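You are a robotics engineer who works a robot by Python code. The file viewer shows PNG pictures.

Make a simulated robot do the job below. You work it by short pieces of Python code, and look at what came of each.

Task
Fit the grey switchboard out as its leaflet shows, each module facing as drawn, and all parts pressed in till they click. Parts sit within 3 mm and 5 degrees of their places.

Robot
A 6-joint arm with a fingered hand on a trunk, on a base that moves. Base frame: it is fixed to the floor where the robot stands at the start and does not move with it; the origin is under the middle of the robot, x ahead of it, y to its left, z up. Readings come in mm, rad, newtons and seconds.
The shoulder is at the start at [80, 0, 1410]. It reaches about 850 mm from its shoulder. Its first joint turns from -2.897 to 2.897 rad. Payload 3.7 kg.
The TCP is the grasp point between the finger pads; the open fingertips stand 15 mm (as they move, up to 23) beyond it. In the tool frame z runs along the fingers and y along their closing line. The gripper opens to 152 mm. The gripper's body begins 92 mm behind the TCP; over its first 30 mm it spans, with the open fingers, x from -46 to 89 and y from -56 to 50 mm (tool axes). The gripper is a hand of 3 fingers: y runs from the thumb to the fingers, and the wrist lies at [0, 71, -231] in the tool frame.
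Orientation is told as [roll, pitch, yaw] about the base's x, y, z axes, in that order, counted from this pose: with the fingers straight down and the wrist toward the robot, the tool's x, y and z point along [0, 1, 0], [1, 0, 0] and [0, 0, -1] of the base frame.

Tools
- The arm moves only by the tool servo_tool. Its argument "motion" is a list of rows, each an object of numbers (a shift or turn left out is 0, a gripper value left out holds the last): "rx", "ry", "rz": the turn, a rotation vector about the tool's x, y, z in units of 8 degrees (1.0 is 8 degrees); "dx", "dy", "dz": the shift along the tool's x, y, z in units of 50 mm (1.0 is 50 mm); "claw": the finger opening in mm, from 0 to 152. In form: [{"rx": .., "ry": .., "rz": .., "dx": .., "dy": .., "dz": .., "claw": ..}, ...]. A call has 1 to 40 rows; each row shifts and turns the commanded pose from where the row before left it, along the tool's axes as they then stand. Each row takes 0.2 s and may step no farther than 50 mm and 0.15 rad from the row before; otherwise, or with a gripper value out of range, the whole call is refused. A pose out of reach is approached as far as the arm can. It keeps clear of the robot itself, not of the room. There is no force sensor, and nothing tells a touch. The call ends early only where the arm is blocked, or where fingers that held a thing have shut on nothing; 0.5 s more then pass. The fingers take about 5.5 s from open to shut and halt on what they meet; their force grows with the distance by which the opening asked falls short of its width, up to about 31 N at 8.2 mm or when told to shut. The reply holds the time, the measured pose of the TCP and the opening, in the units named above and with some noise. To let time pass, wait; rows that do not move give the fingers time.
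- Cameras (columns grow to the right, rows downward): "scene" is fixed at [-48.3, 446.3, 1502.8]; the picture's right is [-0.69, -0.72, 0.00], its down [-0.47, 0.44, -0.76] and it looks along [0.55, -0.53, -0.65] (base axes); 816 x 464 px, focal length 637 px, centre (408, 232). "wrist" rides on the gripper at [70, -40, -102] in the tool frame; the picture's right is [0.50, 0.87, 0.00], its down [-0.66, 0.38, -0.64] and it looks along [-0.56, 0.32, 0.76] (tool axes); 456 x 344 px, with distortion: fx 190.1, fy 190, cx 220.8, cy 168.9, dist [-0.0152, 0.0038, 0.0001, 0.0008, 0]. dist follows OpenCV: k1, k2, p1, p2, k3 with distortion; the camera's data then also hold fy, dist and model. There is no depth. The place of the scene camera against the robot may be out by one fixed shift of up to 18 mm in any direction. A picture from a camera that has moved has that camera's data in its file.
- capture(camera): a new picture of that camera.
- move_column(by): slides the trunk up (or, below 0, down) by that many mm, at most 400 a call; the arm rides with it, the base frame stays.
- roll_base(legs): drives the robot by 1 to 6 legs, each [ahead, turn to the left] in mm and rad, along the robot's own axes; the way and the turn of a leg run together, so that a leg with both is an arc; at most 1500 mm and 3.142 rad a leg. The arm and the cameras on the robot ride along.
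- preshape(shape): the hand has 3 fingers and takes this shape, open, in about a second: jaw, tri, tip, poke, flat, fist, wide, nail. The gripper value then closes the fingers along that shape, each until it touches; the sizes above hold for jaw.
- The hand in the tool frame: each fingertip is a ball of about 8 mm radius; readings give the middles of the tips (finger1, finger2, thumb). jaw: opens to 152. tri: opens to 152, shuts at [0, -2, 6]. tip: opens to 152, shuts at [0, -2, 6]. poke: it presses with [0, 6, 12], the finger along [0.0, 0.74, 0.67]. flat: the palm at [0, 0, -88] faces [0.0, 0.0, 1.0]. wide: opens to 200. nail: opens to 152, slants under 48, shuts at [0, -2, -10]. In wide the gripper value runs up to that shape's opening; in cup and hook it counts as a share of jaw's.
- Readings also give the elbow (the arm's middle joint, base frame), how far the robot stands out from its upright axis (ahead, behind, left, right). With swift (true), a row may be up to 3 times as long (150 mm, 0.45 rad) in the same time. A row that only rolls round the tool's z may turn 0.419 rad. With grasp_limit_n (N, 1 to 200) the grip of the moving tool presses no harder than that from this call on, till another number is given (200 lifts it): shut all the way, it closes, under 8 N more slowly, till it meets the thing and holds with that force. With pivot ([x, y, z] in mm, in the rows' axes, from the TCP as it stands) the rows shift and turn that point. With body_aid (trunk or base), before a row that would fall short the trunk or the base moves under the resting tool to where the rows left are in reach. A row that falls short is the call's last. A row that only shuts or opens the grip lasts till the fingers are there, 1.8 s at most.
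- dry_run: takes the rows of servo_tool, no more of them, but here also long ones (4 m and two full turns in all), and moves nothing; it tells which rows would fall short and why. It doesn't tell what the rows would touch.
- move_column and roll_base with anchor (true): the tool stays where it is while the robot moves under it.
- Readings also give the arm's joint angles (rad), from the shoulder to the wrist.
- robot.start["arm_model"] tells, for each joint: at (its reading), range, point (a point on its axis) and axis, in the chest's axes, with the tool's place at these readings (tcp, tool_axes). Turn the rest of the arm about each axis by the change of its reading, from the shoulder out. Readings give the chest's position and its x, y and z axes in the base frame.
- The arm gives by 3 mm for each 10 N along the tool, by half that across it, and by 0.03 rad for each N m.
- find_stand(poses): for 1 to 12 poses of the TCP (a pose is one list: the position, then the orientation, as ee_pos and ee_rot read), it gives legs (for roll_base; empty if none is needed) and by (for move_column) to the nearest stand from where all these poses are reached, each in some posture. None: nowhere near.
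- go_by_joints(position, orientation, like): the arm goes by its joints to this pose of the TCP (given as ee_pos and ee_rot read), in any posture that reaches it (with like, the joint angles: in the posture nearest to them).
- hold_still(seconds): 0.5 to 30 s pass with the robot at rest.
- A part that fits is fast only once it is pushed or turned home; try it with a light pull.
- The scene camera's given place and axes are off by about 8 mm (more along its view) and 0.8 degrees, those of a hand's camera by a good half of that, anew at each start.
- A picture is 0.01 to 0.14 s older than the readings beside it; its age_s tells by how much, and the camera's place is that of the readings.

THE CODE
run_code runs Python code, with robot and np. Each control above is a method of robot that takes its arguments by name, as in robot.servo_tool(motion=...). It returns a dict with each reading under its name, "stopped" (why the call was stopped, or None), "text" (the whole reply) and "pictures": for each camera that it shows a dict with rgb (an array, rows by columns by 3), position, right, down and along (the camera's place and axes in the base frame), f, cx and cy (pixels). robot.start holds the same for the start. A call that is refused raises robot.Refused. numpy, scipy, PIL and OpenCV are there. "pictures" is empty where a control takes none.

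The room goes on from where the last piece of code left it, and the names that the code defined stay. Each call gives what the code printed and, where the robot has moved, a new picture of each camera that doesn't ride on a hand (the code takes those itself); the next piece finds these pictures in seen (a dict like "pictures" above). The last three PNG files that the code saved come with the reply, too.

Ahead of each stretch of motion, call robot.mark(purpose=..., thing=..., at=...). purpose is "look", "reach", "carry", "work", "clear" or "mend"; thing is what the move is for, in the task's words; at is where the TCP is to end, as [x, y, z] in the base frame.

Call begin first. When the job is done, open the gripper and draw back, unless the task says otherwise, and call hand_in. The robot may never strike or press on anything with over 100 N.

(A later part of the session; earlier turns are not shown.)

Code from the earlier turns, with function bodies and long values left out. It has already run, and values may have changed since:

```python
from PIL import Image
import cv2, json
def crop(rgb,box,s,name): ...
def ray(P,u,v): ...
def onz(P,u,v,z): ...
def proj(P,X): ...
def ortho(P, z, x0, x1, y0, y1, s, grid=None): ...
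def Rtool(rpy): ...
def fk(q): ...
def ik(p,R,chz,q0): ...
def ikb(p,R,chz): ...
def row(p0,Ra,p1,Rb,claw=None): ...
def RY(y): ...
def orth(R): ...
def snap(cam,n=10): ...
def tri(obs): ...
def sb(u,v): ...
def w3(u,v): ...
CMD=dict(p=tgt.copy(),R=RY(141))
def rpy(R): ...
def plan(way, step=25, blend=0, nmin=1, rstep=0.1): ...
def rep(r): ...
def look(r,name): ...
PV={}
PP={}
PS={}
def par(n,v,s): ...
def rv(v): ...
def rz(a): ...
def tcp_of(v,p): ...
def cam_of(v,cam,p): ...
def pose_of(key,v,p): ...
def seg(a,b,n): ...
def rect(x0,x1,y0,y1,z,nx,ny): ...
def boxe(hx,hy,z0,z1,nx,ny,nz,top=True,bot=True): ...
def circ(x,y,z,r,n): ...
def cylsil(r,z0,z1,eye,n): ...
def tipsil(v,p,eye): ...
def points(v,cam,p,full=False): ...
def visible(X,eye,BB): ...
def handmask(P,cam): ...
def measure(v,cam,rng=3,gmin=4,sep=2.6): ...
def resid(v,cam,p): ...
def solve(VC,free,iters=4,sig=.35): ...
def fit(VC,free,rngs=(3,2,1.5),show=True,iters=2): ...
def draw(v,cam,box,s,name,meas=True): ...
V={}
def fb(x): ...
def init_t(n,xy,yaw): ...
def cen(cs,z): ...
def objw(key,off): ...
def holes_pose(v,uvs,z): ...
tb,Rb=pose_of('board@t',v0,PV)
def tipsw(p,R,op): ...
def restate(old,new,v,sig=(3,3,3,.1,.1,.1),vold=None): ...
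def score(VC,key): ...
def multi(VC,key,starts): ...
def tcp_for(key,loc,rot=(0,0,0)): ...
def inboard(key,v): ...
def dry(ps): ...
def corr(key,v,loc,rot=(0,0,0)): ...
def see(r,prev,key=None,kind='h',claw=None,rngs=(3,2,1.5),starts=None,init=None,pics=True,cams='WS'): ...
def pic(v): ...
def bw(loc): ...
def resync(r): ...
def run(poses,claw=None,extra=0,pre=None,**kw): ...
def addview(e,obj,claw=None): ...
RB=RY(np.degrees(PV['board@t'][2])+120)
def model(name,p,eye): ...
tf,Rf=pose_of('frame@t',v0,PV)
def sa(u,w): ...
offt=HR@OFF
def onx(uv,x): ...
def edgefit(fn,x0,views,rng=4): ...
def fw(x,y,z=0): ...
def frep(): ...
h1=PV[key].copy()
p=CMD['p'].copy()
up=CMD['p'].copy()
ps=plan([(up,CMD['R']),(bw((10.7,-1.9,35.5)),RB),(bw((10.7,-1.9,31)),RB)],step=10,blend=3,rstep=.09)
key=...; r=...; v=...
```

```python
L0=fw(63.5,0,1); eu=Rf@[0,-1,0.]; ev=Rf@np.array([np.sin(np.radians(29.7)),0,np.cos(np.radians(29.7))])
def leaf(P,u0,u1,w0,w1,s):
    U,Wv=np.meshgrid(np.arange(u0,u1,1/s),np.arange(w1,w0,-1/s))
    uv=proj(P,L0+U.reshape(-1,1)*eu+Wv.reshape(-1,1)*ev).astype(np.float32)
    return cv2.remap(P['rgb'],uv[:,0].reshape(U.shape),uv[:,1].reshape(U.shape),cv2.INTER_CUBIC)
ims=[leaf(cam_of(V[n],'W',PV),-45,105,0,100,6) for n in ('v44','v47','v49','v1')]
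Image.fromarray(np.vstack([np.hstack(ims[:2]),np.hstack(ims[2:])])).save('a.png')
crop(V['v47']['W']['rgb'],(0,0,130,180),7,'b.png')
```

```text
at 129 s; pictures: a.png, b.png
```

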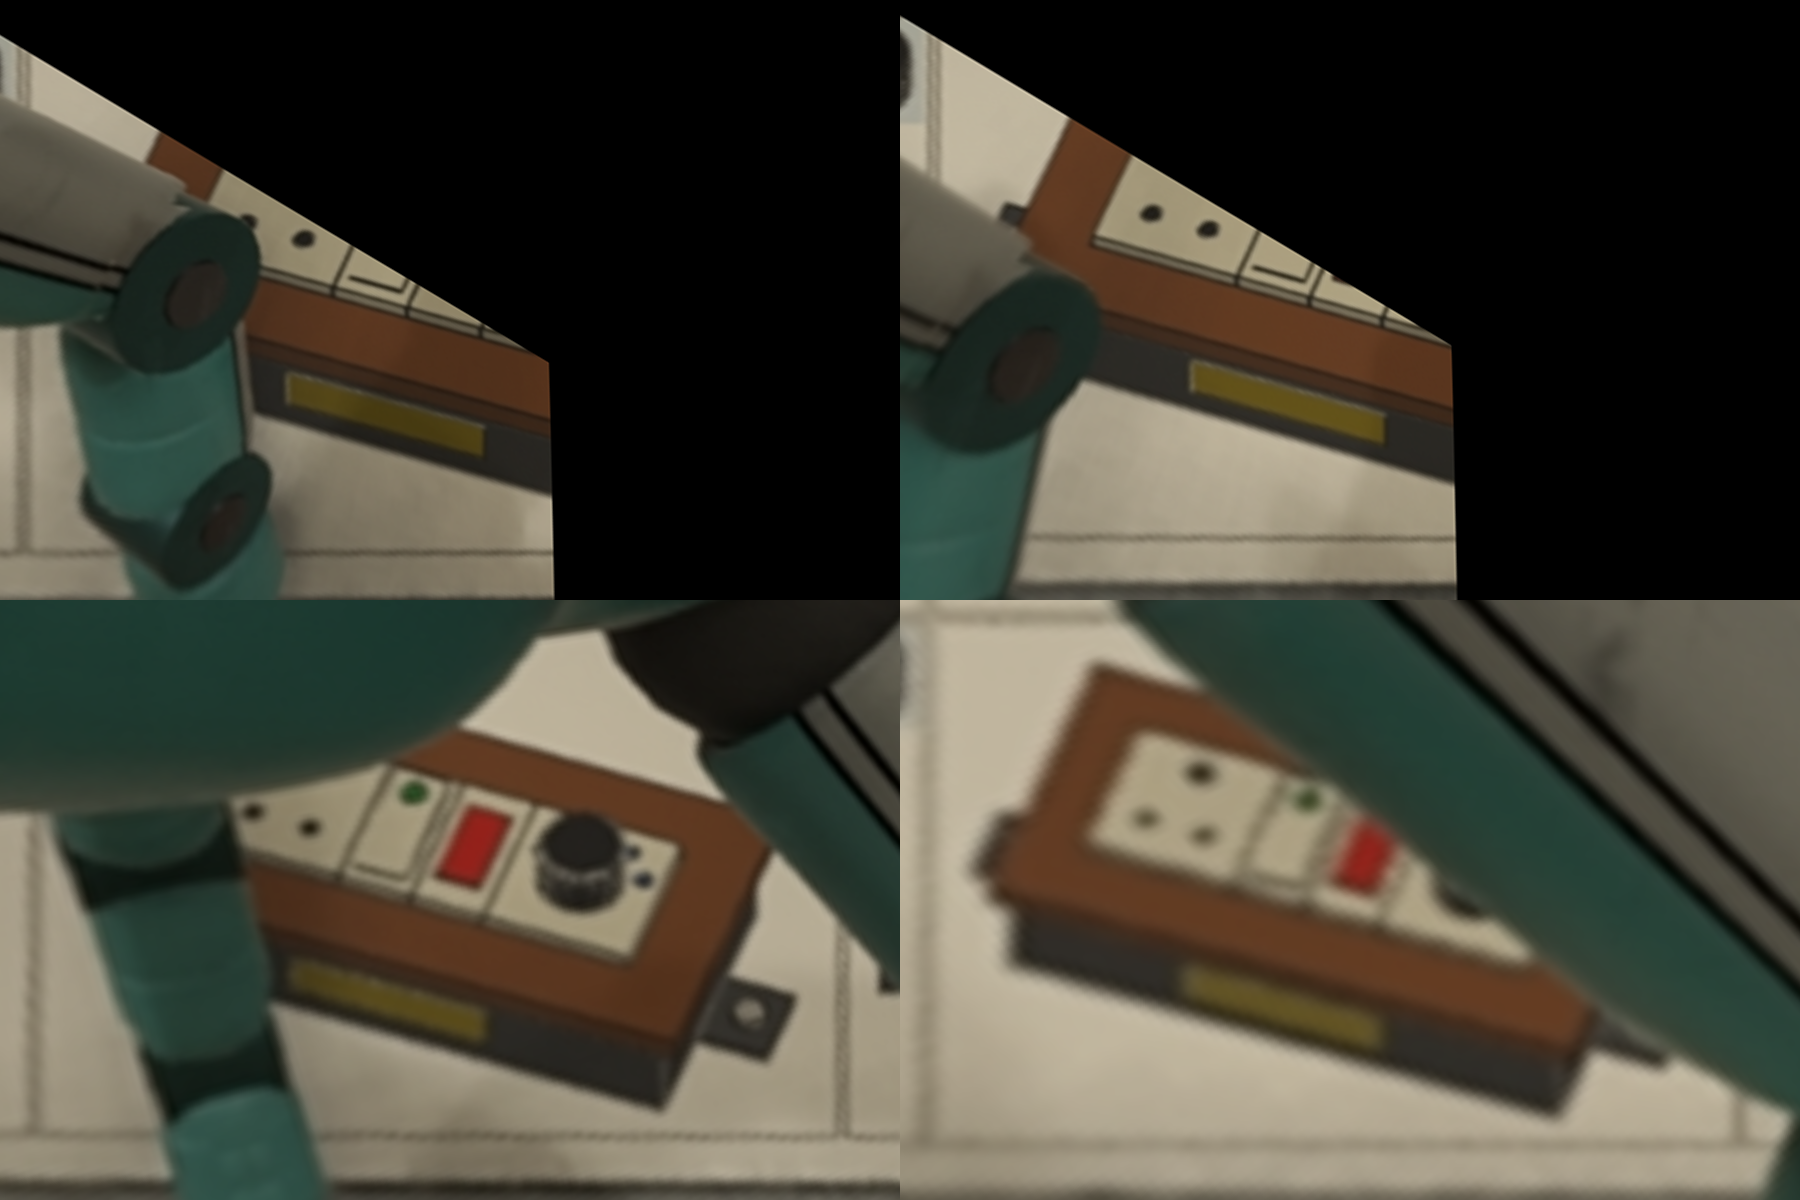

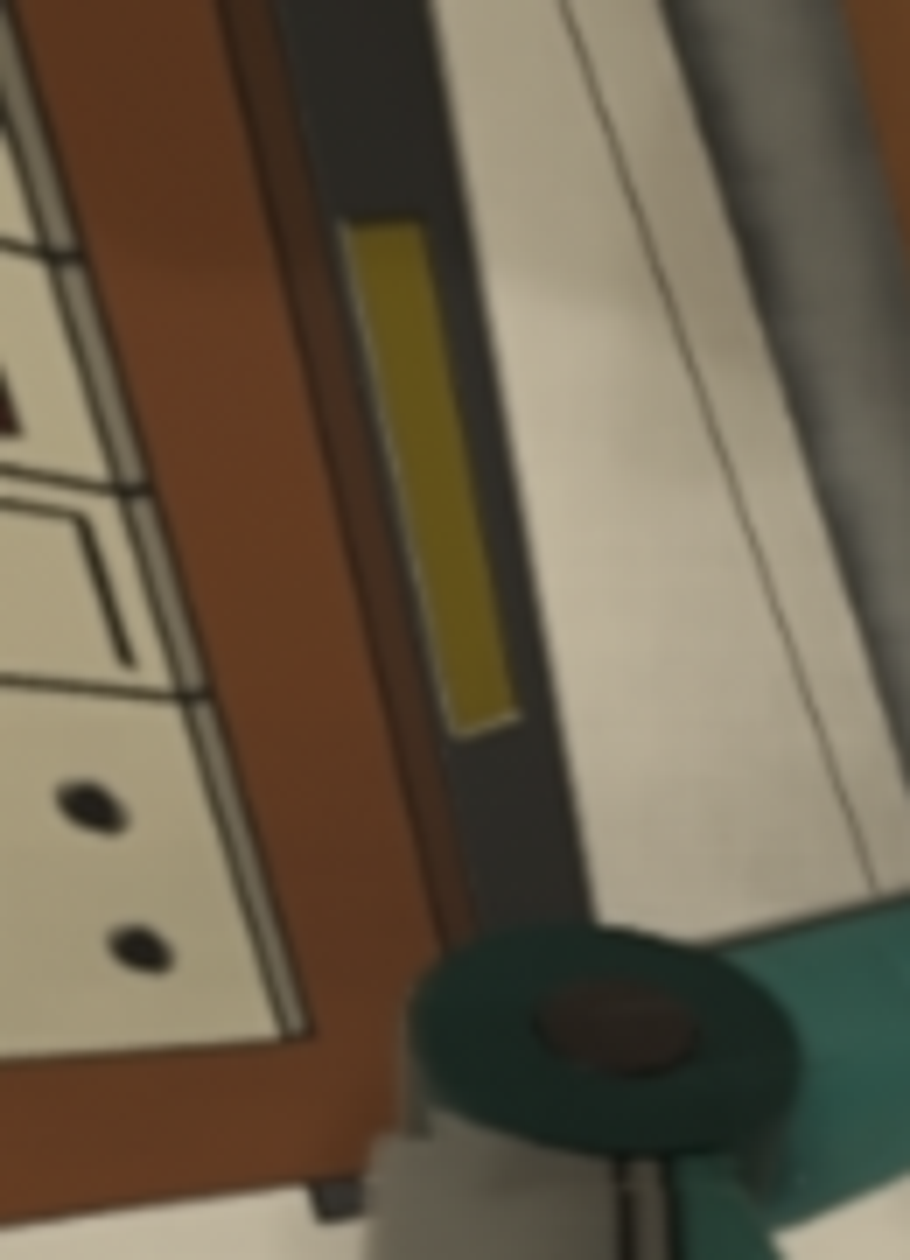

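```python
robot.mark(purpose='clear',thing='brown frame',at=bw((10.7,-1.9,31)).tolist())
r=run([(bw((10.7,-1.9,z)),RB) for z in (18,26,31)])
vl=v;kl=key
v,key=see(r,v,key,kind='b',init=[0,0,1.5,0,0,0],starts=[(0,0,0),(0,0,1)],pics=False)
# direct comparison in the fixed camera: the frame's left end against the socket's holes
def shift(A,B,box):
    a=A['f32'][box[1]:box[3],box[0]:box[2]].mean(2); b=B['f32'][box[1]:box[3],box[0]:box[2]].mean(2)
    M=np.eye(2,3,dtype=np.float32); cv2.findTransformECC(a,b,M,cv2.MOTION_TRANSLATION,(3,100,1e-6),None,1); return M[:,2].round(2)
for vv in (V['v57'],vl,v):
    k=[x for x in vv['obj'] if x.startswith('frame')][0]; s0=PV[k].copy(); p0_=PP[k].copy(); s1=PS[k].copy()
    PV[k]=np.array([0,0.15,s0[2],0,0,-.002]); PP[k]=PV[k].copy(); PS[k]=np.array([.001,.001,3,1e-5,1e-5,1e-5])
    fit([(vv,'S')],[k],(1.5,1.5),show=False); print(vv['name'],'z by scene only',PV[k][2].round(2),'joint',s0[:3].round(2)); PV[k]=s0;PP[k]=p0_;PS[k]=s1
ims=[np.array(Image.fromarray(vv['S']['rgb']).crop((375,320,465,395)).resize((540,450),Image.BICUBIC)) for vv in (V['v57'],vl,v)]
Image.fromarray((255*(np.hstack(ims)/255.)**.7).astype(np.uint8)).save('a.png')
```

```text
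t 129.9 stopped None cmd [354.8  26.2 910.2] meas-cmd [ 0.   0.4 -2.5] fk-cmd [-0.2  0.5 -0.9] rot [ 0.001   0.003  -0.0053]
   w 75.1 [[41.2, 24.7, 7.2], [-41.2, 22.4, 6.8], [-0.6, -46.2, 5.3]] q [-0.305, -0.173, 0.0, 2.154, -0.55, -1.538, -2.297] chest [-0.3, 0.6, 1409.3] [-770.0, 70.0]
score 89.68552134566738
tcp_v59 [-0.6277  0.6116 -0.6108 -0.0002  0.001  -0.0009] +- [0.036 0.059 0.092 0.001 0.001 0.001]
scr_v59 [-0.0001 -0.     -0.0001] +- [0. 0. 0.]
frame@b59 [-0.038   0.1099  1.2313 -0.001   0.0021 -0.0016] +- [0.066 0.072 0.13  0.002 0.004 0.001]
v59 W {'frame@b59': (59, 0.07), 'knob@t': (17, 0.09), 'lamp@b35': (49, 0.14), 'reg@b43': (42, 0.14), 'socket@b14': (51, 0.1), 'switch@b26': (74, 0.19)}
v59 S {'board@t': (20, 0.1), 'frame@b59': (57, 0.18), 'knob@t': (28, 0.08), 'lamp@b35': (23, 0.07), 'reg@b43': (66, 0.14), 'socket@b14': (63, 0.12), 'switch@b26': (72, 0.2)}
true-cmd [-0.67  0.87 -1.5 ] [ 0.0005  0.0029 -0.004 ]
in board [-0.038  0.11   1.231] [-0.001  0.002 -0.002]
v57 z by scene only 2.23 joint [0.21 0.34 2.24]
v58 z by scene only 1.13 joint [0.   0.17 1.22]
v59 z by scene only 1.16 joint [-0.04  0.11  1.23]
at 130 s; pictures: scene, a.png
```

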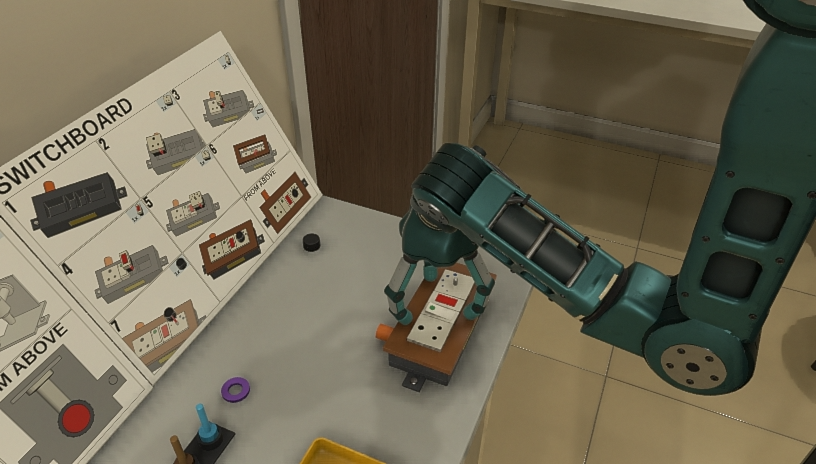

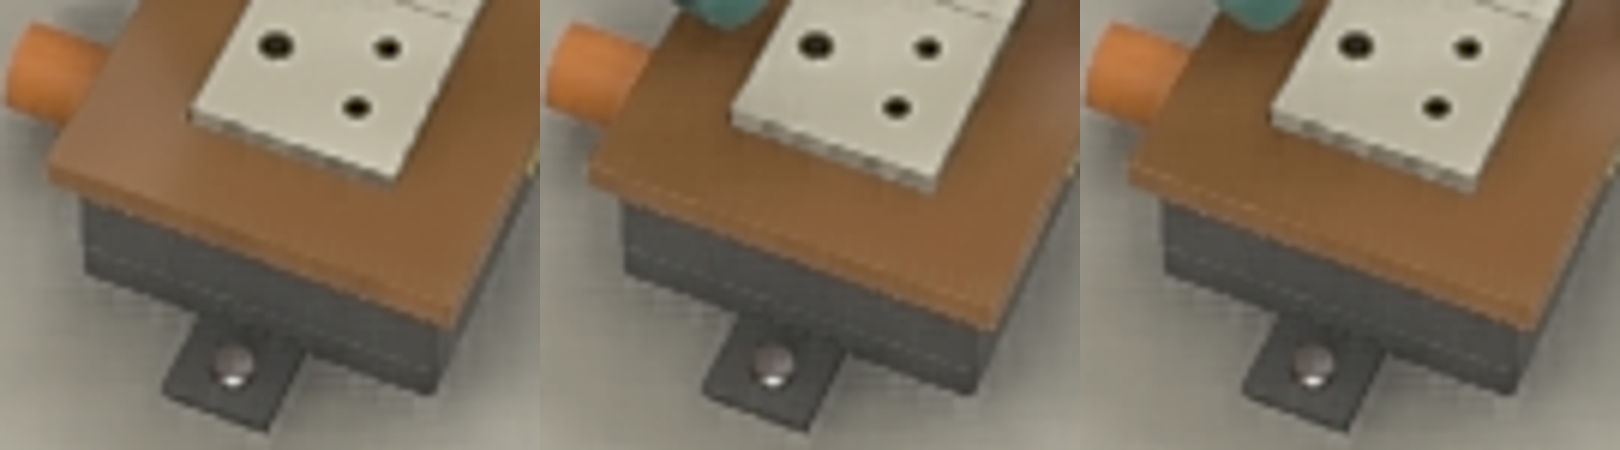

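```python
robot.mark(purpose='work',thing='brown frame',at=bw((16.6,-2,16.5)).tolist())
ps=[(bw((x,-2,z)),RB) for x,z in ((11,31),(11.6,31),(12.3,31),(13,31),(13.7,31),(14.4,30.8),(15,30.5),(15.6,30.2),(16.1,29.8),(16.4,29.3),(16.6,28.6),(16.6,27.5),(16.6,24.5),(16.6,20),(16.6,16),(16.6,13.8))]
r=run(ps,claw=134)
if not r['stopped'] and abs(r['ee_pos'][2]-CMD['p'][2])<2.5:
    r=run([],claw=115,extra=2,grasp_limit_n=10)
    va,key=see(r,v,key,kind='b',pics=False)
    r=run([(bw((16.6,-2,z)),RB) for z in (15.3,16.8)],extra=1)
    v,key=see(r,va,key,kind='b',starts=[(0,0,0),(0,0,2)],pics=False)
    draw(v,'W',(0,0,456,344),3,'a.png'); draw(v,'S',(360,220,520,400),7,'b.png')
```

```text
t 134.4 stopped None cmd [360.2  28.4 893. ] meas-cmd [-1.5  0.6 -0.8] fk-cmd [-1.   1.1 -0.5] rot [ 0.001   0.003  -0.0053]
   w 132.5 [[65.4, 37.8, 6.2], [-65.4, 37.4, 6.1], [-0.3, -76.2, 6.5]] q [-0.312, -0.171, 0.0, 2.086, -0.557, -1.484, -2.255] chest [-0.0, 0.4, 1409.6] [-770.0, 70.0]
t 136.0 stopped None cmd [360.2  28.4 893. ] meas-cmd [ 0.8  1.3 -1.8] fk-cmd [-1.   1.1 -0.5] rot [ 0.002   0.001  -0.0053]
   w 118.8 [[59.1, 34.2, 6.4], [-57.5, 32.8, 6.2], [-0.3, -66.7, 6.7]] q [-0.312, -0.171, 0.0, 2.086, -0.557, -1.484, -2.255] chest [0.4, 0.3, 1409.7] [-770.0, 70.0]
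tcp_v60 [-0.334   0.7707 -0.1673 -0.0003 -0.0004  0.    ] +- [0.031 0.061 0.082 0.001 0.001 0.001]
scr_v60 [-0.0001 -0.     -0.0001] +- [0. 0. 0.]
frame@b60 [-0.0481  0.0384  1.3871 -0.0014  0.0023 -0.0017] +- [0.072 0.078 0.109 0.001 0.004 0.001]
v60 W {'frame@b60': (54, 0.11), 'knob@t': (9, 0.09), 'lamp@b35': (49, 0.09), 'reg@b43': (42, 0.14), 'socket@b14': (51, 0.1), 'switch@b26': (75, 0.34)}
v60 S {'board@t': (20, 0.12), 'frame@b60': (58, 0.13), 'knob@t': (28, 0.08), 'lamp@b35': (23, 0.05), 'reg@b43': (56, 0.16), 'socket@b14': (63, 0.11), 'switch@b26': (72, 0.25)}
true-cmd [-0.43  1.41 -0.76] [ 0.0004  0.0002 -0.0035]
in board [-0.048  0.038  1.387] [-0.001  0.002 -0.002]
t 136.6 stopped None cmd [360.2  28.4 896. ] meas-cmd [ 0.7  0.8 -3.6] fk-cmd [-1.   1.5 -2.2] rot [ 0.002   0.001  -0.0053]
   w 118.3 [[59.1, 34.2, 6.4], [-57.5, 32.8, 6.2], [-0.3, -66.7, 6.7]] q [-0.312, -0.171, 0.0, 2.091, -0.555, -1.487, -2.257] chest [1.2, 1.3, 1409.5] [-770.0, 70.0]
score 89.96201565789247
tcp_v61 [-0.1131  0.312  -0.4918 -0.002  -0.0013  0.0009] +- [0.031 0.064 0.086 0.001 0.001 0.001]
scr_v61 [-0.0001 -0.     -0.0001] +- [0. 0. 0.]
frame@b61 [-0.0247  0.1063  1.3499 -0.0013  0.0029 -0.0018] +- [0.073 0.075 0.111 0.001 0.004 0.001]
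v61 W {'frame@b61': (55, 0.06), 'knob@t': (10, 0.07), 'lamp@b35': (49, 0.17), 'reg@b43': (43, 0.16), 'socket@b14': (51, 0.1), 'switch@b26': (75, 0.26)}
v61 S {'board@t': (21, 0.11), 'frame@b61': (58, 0.12), 'knob@t': (28, 0.08), 'lamp@b35': (23, 0.06), 'reg@b43': (56, 0.15), 'socket@b14': (63, 0.1), 'switch@b26': (71, 0.23)}
true-cmd [-0.37  1.48 -2.83] [ 0.0002 -0.0007 -0.0047]
in board [-0.025  0.106  1.35 ] [-0.001  0.003 -0.002]
at 137 s; pictures: scene, a.png, b.png
```

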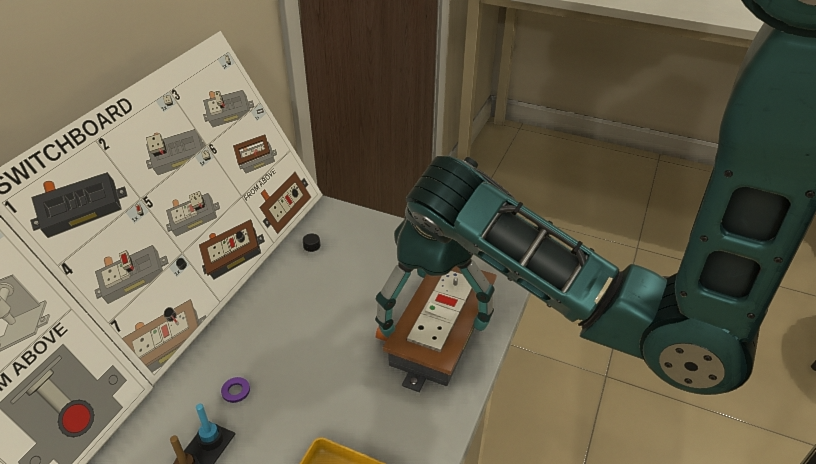

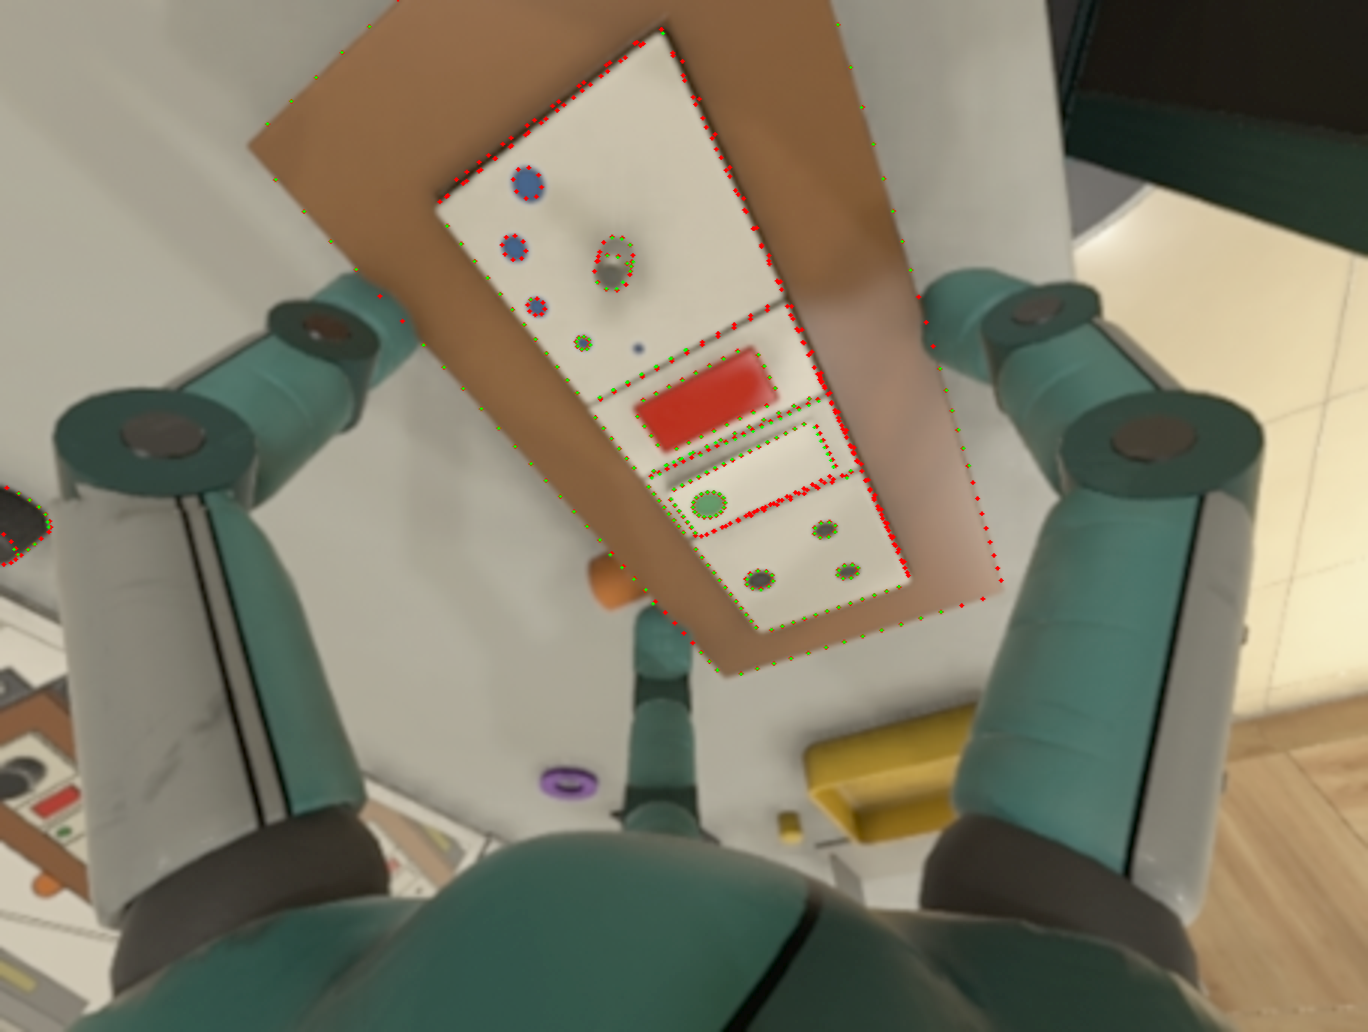

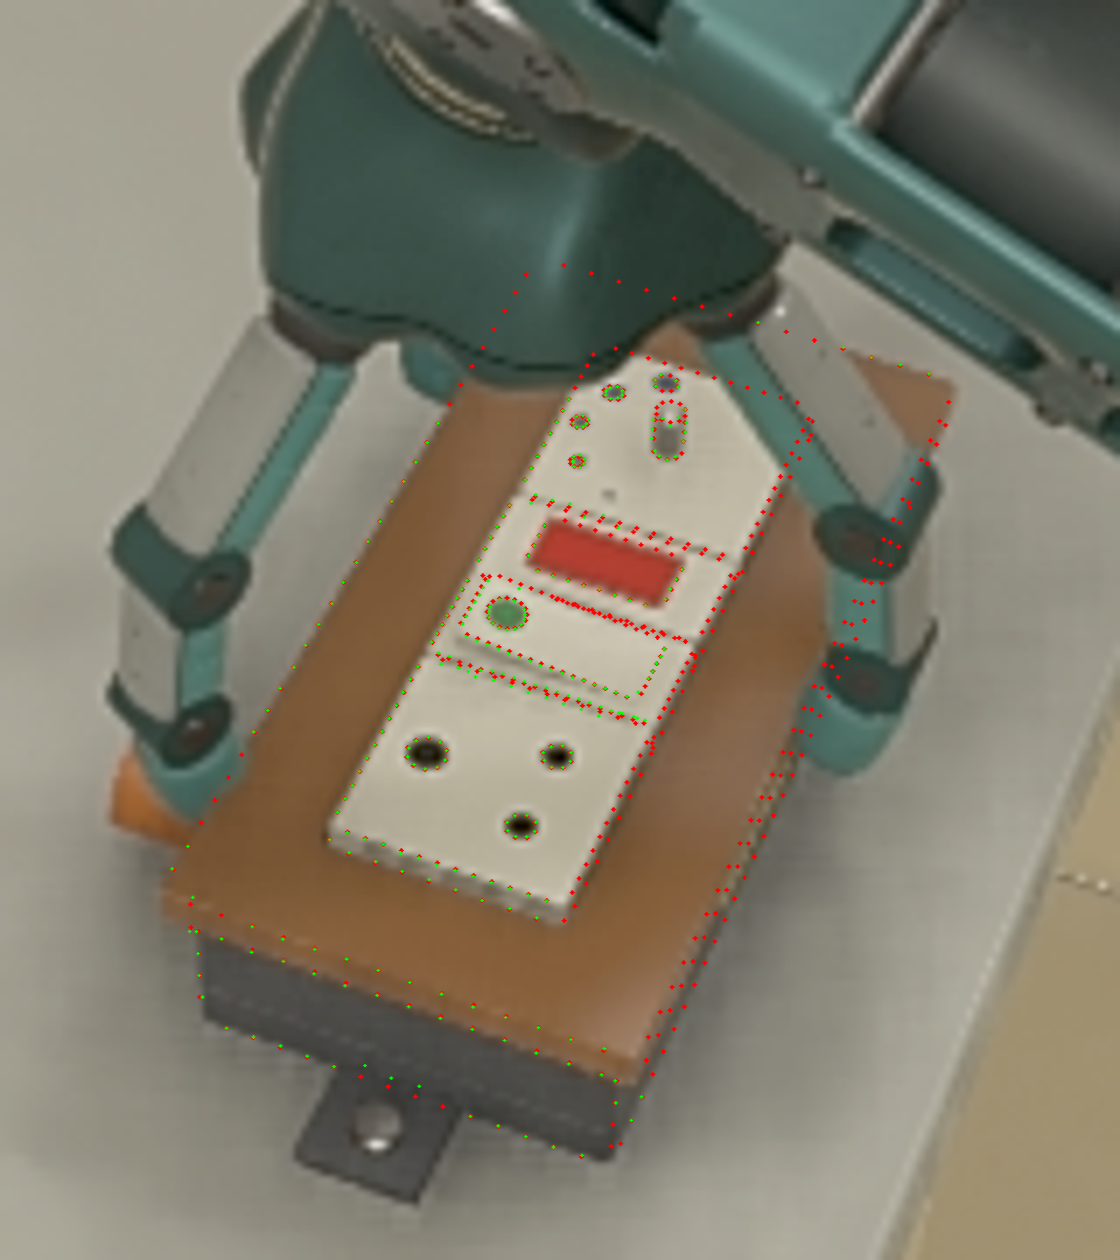

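```python
import inspect
from PIL import Image
rs=robot.capture(camera='scene'); rw=robot.capture(camera='wrist')
Image.fromarray(rs['pictures']['scene']['rgb']).resize((1632,928),Image.LANCZOS).save('s.png')
Image.fromarray(rw['pictures']['wrist']['rgb']).resize((1368,1032),Image.LANCZOS).save('w.png')
print(rs['text'])
print(PV['kd'],PV['shaft'],PV['zt'],v['obj'])
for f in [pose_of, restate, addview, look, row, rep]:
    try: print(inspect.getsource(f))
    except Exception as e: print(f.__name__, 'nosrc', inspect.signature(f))
```

```text
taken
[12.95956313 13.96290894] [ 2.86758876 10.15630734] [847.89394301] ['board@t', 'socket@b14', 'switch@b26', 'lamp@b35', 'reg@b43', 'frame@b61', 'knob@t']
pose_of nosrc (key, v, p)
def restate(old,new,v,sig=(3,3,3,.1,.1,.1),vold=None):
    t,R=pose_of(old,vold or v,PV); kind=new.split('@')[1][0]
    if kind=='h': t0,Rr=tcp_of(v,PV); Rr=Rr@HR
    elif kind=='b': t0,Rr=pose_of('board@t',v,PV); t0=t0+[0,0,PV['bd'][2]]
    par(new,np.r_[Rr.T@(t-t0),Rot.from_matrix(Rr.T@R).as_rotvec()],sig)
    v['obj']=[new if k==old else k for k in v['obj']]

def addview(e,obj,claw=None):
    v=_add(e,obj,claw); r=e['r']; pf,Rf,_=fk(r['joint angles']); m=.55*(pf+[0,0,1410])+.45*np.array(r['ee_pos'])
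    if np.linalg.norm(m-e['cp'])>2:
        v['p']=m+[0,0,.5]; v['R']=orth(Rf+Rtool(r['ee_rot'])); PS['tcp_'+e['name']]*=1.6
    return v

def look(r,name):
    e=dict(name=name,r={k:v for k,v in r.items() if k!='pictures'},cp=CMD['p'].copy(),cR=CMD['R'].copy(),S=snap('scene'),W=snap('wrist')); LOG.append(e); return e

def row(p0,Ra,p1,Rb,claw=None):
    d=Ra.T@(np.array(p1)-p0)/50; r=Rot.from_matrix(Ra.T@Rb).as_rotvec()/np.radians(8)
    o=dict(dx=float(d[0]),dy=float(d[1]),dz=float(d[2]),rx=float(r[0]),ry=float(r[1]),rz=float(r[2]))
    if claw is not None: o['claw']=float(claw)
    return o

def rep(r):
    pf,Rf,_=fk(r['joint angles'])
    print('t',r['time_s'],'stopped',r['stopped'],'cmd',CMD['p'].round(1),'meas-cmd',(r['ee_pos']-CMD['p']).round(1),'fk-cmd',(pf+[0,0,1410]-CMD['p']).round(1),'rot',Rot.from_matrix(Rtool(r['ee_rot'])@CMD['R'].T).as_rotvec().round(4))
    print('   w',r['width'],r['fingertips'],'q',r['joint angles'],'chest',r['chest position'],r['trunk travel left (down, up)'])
at 137 s; pictures: s.png, w.png
```

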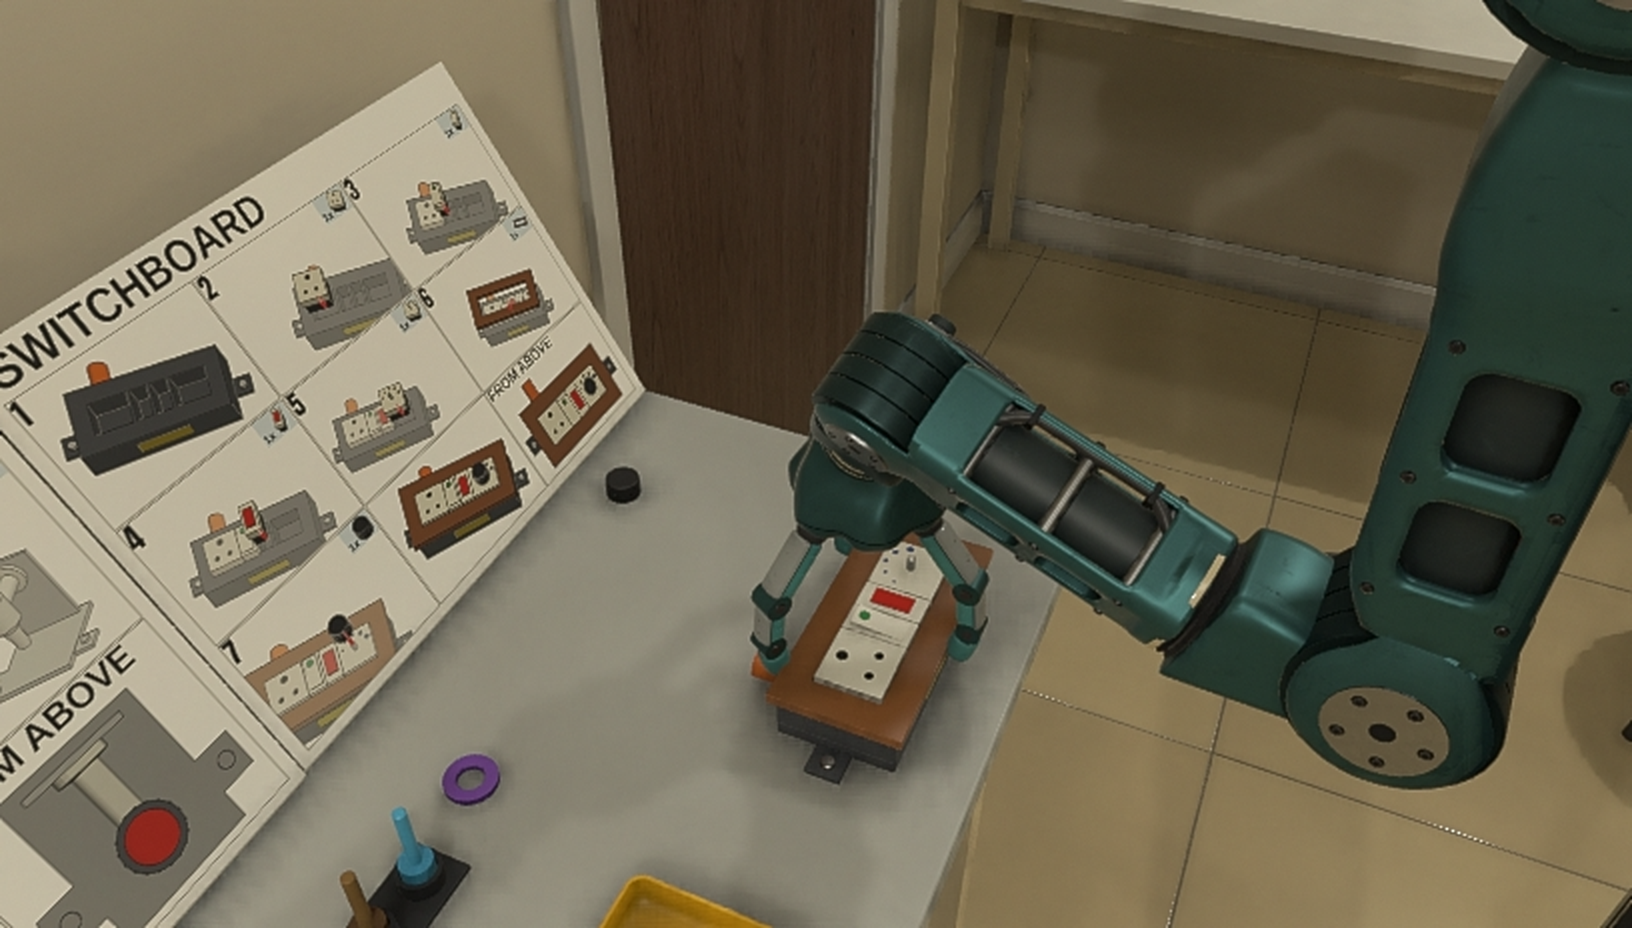

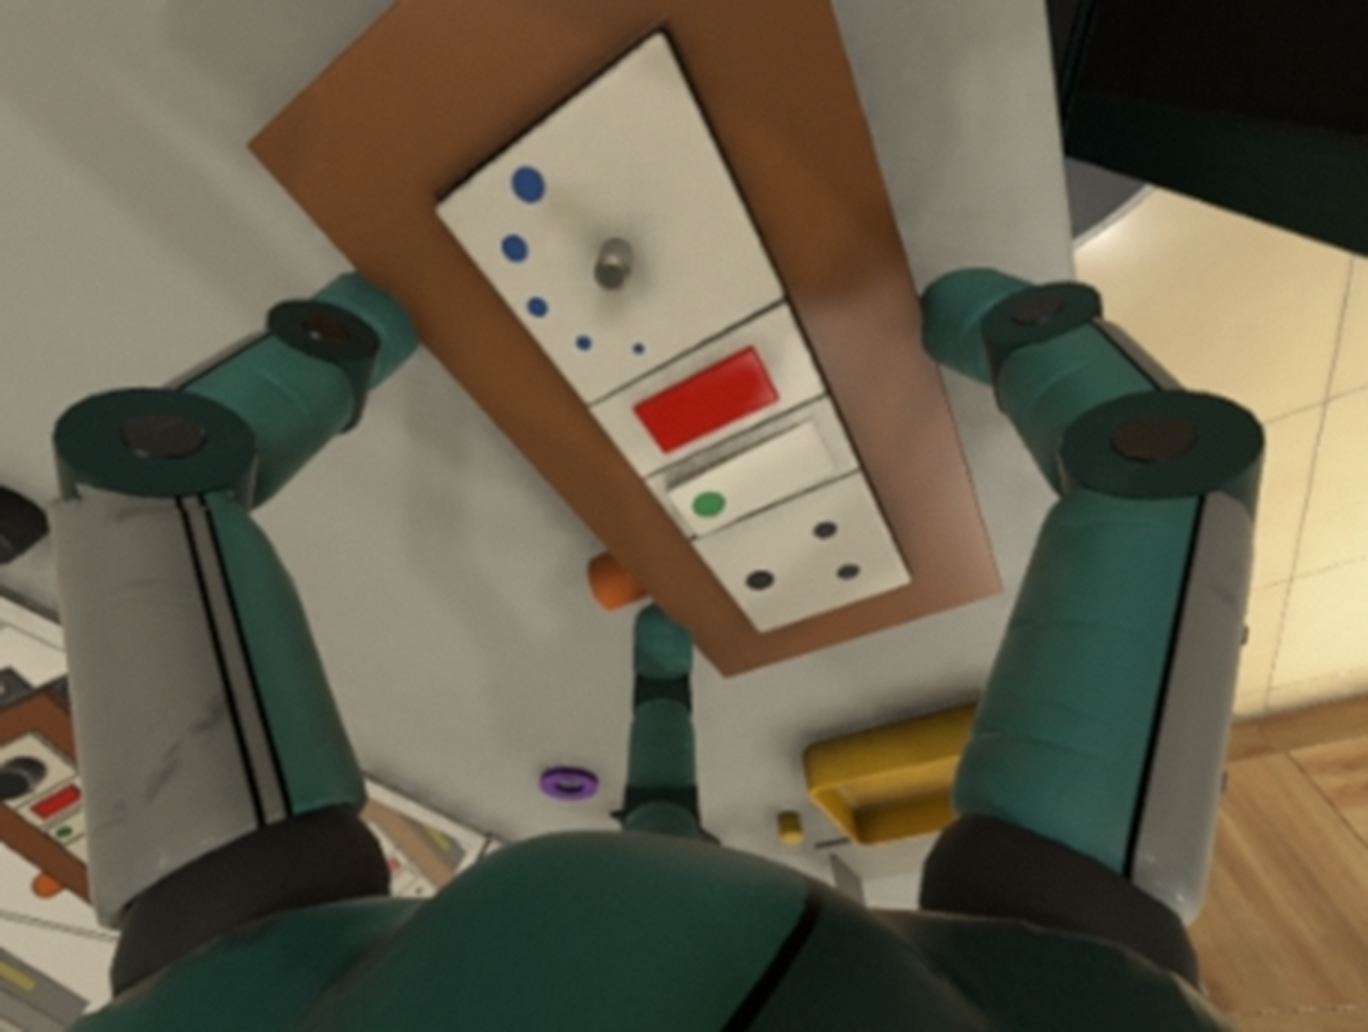

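```python
kp=np.array([*PV['knob@t'][:2],0.])
o=RB@offt
hov=np.array([kp[0]-o[0],kp[1]-o[1],889.])
up=bw((16.6,-2,52))
mid=hov+np.array([-30,-5,0]); mid[2]=up[2]-5
ps=plan([(up,RB),(mid,RB),(hov,RB)],step=19,blend=12)
print(len(ps),np.array([p for p,_ in ps]).round(1))
ok=dry(ps+[(hov-[0,0,22],RB)])
if ok:
    robot.mark(purpose='clear',thing='brown frame',at=up.tolist())
    r=run([],claw=132,extra=3)
    robot.mark(purpose='reach',thing='black knob',at=[float(hov[0]),float(hov[1]),868.5])
    cl=[132]*2+[38]*(len(ps)-2)
    r=run(ps,claw=cl)
    v,_=see(r,v)
    print(PV['knob@t'])
```

```text
17 [[360.2  28.4 905.1]
 [360.8  28.5 922.6]
 [370.5  29.2 930.7]
 [388.4  30.7 930.5]
 [406.5  32.1 930.1]
 [424.6  33.6 929.6]
 [442.7  35.  929.2]
 [460.8  36.5 928.8]
 [478.8  37.9 928.3]
 [496.9  39.4 927.9]
 [515.   40.8 927.4]
 [533.1  42.2 927. ]
 [551.2  43.7 926.6]
 [567.5  45.3 922.5]
 [579.6  47.1 910.1]
 [590.9  49.  896. ]
 [596.6  49.9 889. ]]
every row is in reach
t 138.0 stopped None cmd [360.2  28.4 896. ] meas-cmd [-0.5  0.9 -0.4] fk-cmd [-1.2  0.8 -0.5] rot [ 0.002   0.001  -0.0053]
   w 133.2 [[65.4, 36.0, 7.3], [-63.7, 36.9, 7.1], [0.8, -74.8, 6.0]] q [-0.311, -0.169, 0.0, 2.096, -0.555, -1.494, -2.265] chest [0.2, -0.1, 1409.6] [-770.0, 70.0]
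t 141.9 stopped None cmd [596.6  49.9 889. ] meas-cmd [-0.7  1.2 -0.4] fk-cmd [-0.4  1.5 -0.8] rot [ 0.001   0.003  -0.0053]
   w 38.7 [[22.7, 14.3, 6.7], [-23.1, 13.5, 5.7], [-0.2, -27.4, 5.6]] q [-0.201, 0.543, 0.0, 1.096, -0.545, -1.192, -2.204] chest [0.5, 0.1, 1409.6] [-770.0, 70.0]
tcp_v62 [-0.7187  0.3831 -0.4721  0.0002  0.0002  0.    ] +- [0.113 0.22  0.358 0.001 0.001 0.001]
scr_v62 [-0.0001  0.     -0.0001] +- [0. 0. 0.]
v62 W {'knob@t': (29, 0.14)}
v62 S {'board@t': (21, 0.12), 'frame@b61': (80, 0.15), 'knob@t': (26, 0.07), 'lamp@b35': (23, 0.07), 'reg@b43': (68, 0.13), 'socket@b14': (63, 0.09), 'switch@b26': (72, 0.24)}
true-cmd [-1.01  1.12 -0.82] [ 0.0006  0.0017 -0.0031]
[596.84765272  52.10721652   0.00661455]
at 142 s; pictures: scene, a.png, b.png
```

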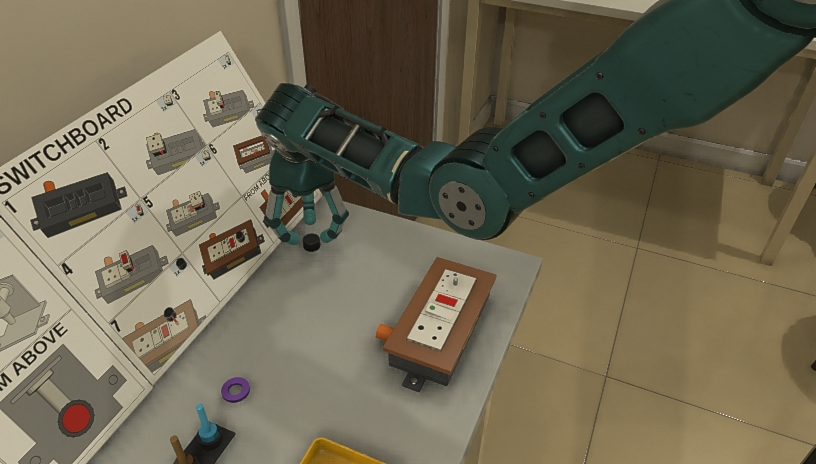

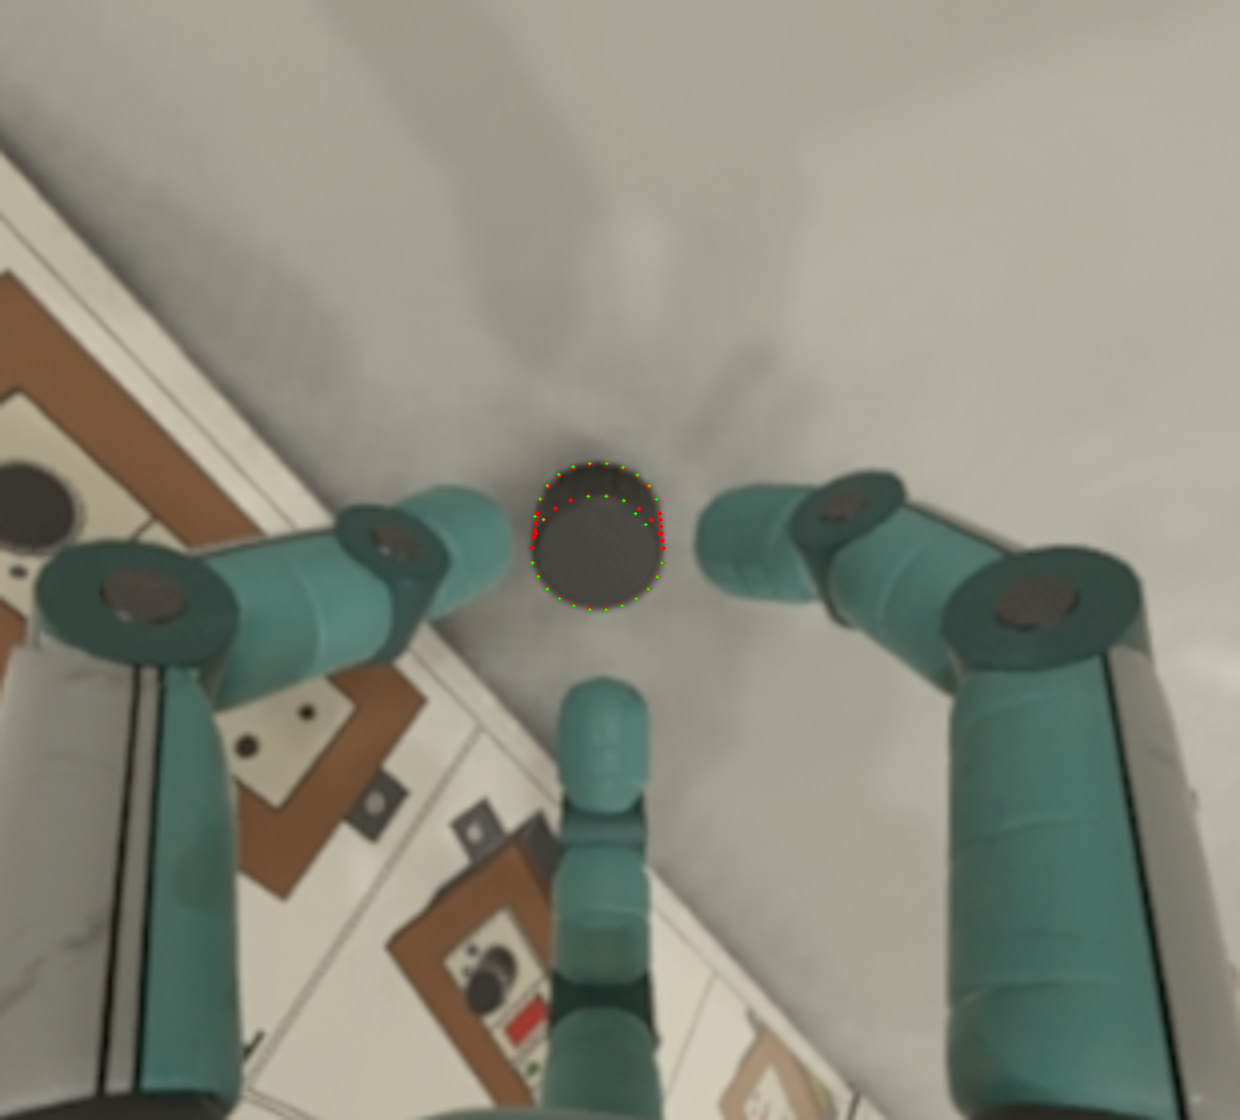

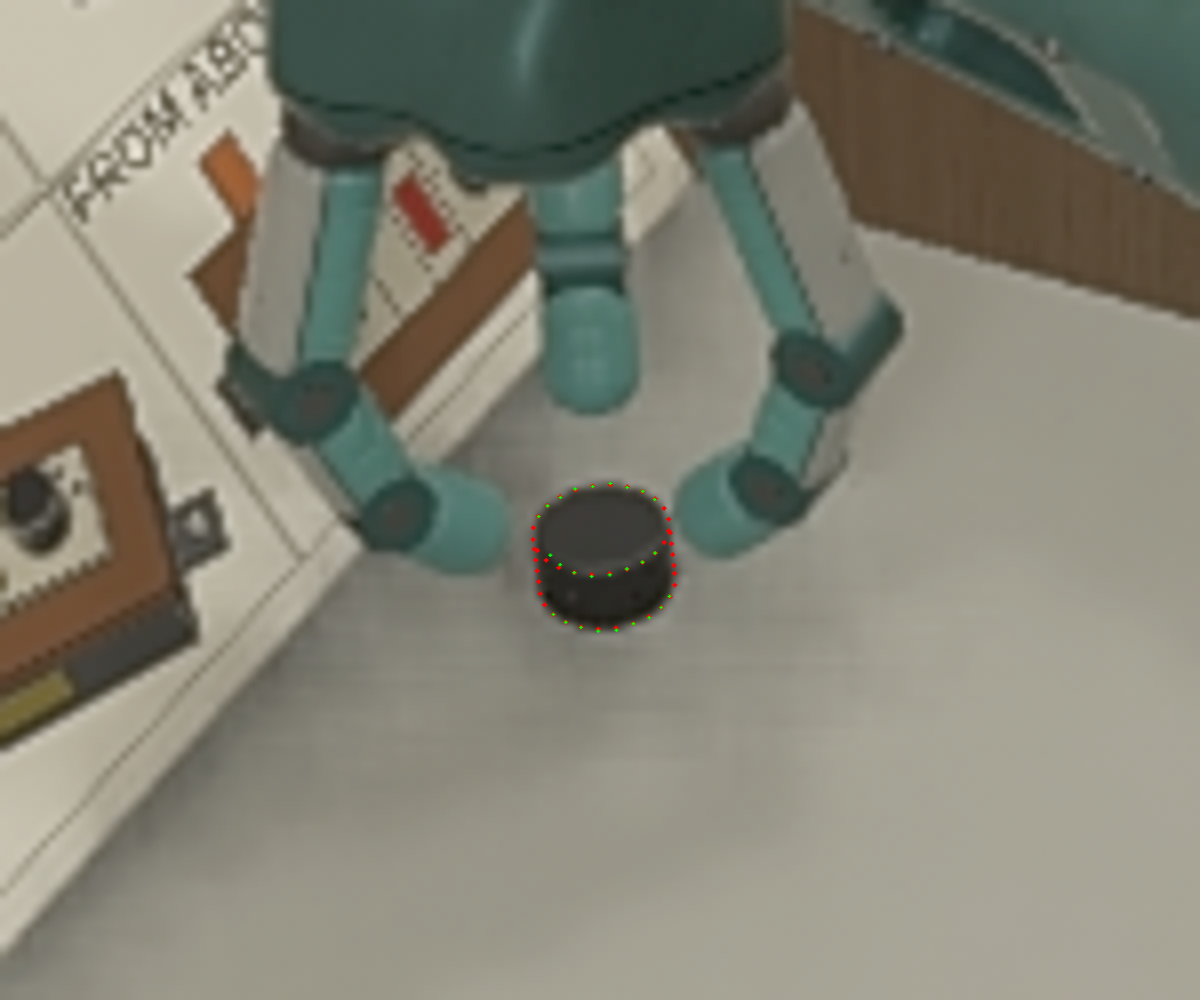

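```python
g=np.array([hov[0]+0.9,hov[1]-1.0,868.4])
r=run(plan([(g,RB)],step=8))
v,_=see(r,v,pics=False)
t,R=tcp_of(v,PV); c=t+R@offt; print('centre-knob',(c[:2]-kp[:2]).round(2),t[2])
if np.linalg.norm(c[:2]-kp[:2])<1.5 and t[2]<869:
    r=run([],claw=0,extra=1,grasp_limit_n=8)
    v,key=see(r,v,'knob@t',starts=[(0,0),(1.5,0),(-1.5,0),(0,1.5),(0,-1.5)])
else: pic(v)
```

```text
t 143.1 stopped None cmd [597.5  48.9 868.4] meas-cmd [-0.2  1.   0. ] fk-cmd [1.2 2.  0.4] rot [ 0.002   0.001  -0.0053]
   w 38.7 [[22.7, 14.3, 6.7], [-23.1, 13.5, 5.7], [-0.2, -27.4, 5.6]] q [-0.199, 0.559, 0.0, 0.993, -0.565, -1.115, -2.155] chest [0.5, -0.0, 1409.6] [-770.0, 70.0]
tcp_v63 [ 0.0412  0.4877 -0.3175  0.0002 -0.0001 -0.    ] +- [0.096 0.226 0.356 0.001 0.001 0.001]
scr_v63 [-0.0001  0.     -0.0001] +- [0. 0. 0.]
v63 W {'knob@t': (26, 0.22)}
v63 S {'board@t': (21, 0.09), 'frame@b61': (80, 0.16), 'knob@t': (23, 0.05), 'lamp@b35': (23, 0.07), 'reg@b43': (68, 0.13), 'socket@b14': (63, 0.09), 'switch@b26': (72, 0.25)}
true-cmd [ 0.36  1.33 -0.2 ] [ 0.001   0.0002 -0.0029]
centre-knob [1.26 0.34] 868.1974321797545
t 144.5 stopped None cmd [597.5  48.9 868.4] meas-cmd [-0.1  1.3 -1.9] fk-cmd [ 0.1  0.8 -0.7] rot [ 0.002   0.001  -0.0053]
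   w 24.9 [[16.3, 8.8, 5.0], [-15.4, 9.3, 4.6], [-0.2, -19.3, 5.5]] q [-0.197, 0.557, 0.0, 0.993, -0.564, -1.115, -2.157] chest [0.5, -0.0, 1409.6] [-770.0, 70.0]
score 18.690689951668606
tcp_v64 [ 0.0765  0.2887 -0.0962  0.      0.     -0.    ] +- [0.414 0.431 0.469 0.001 0.001 0.001]
scr_v64 [-0.0001  0.     -0.    ] +- [0. 0. 0.]
knob@h64 [  0.6312   1.2682 -18.5176  -0.0298   0.0212  -0.3765] +- [0.31  0.362 0.483 0.018 0.029 0.1  ]
v64 W {'knob@h64': (16, 0.16)}
v64 S {'board@t': (21, 0.08), 'frame@b61': (80, 0.15), 'knob@h64': (8, 0.11), 'lamp@b35': (23, 0.06), 'reg@b43': (68, 0.14), 'socket@b14': (63, 0.09), 'switch@b26': (72, 0.25)}
true-cmd [ 0.08  0.86 -0.78] [ 0.0007  0.0012 -0.0031]
in board [243.871 -74.337 -30.088] [-0.029  0.022 -0.38 ]
at 145 s; pictures: scene, a.png, b.png
```

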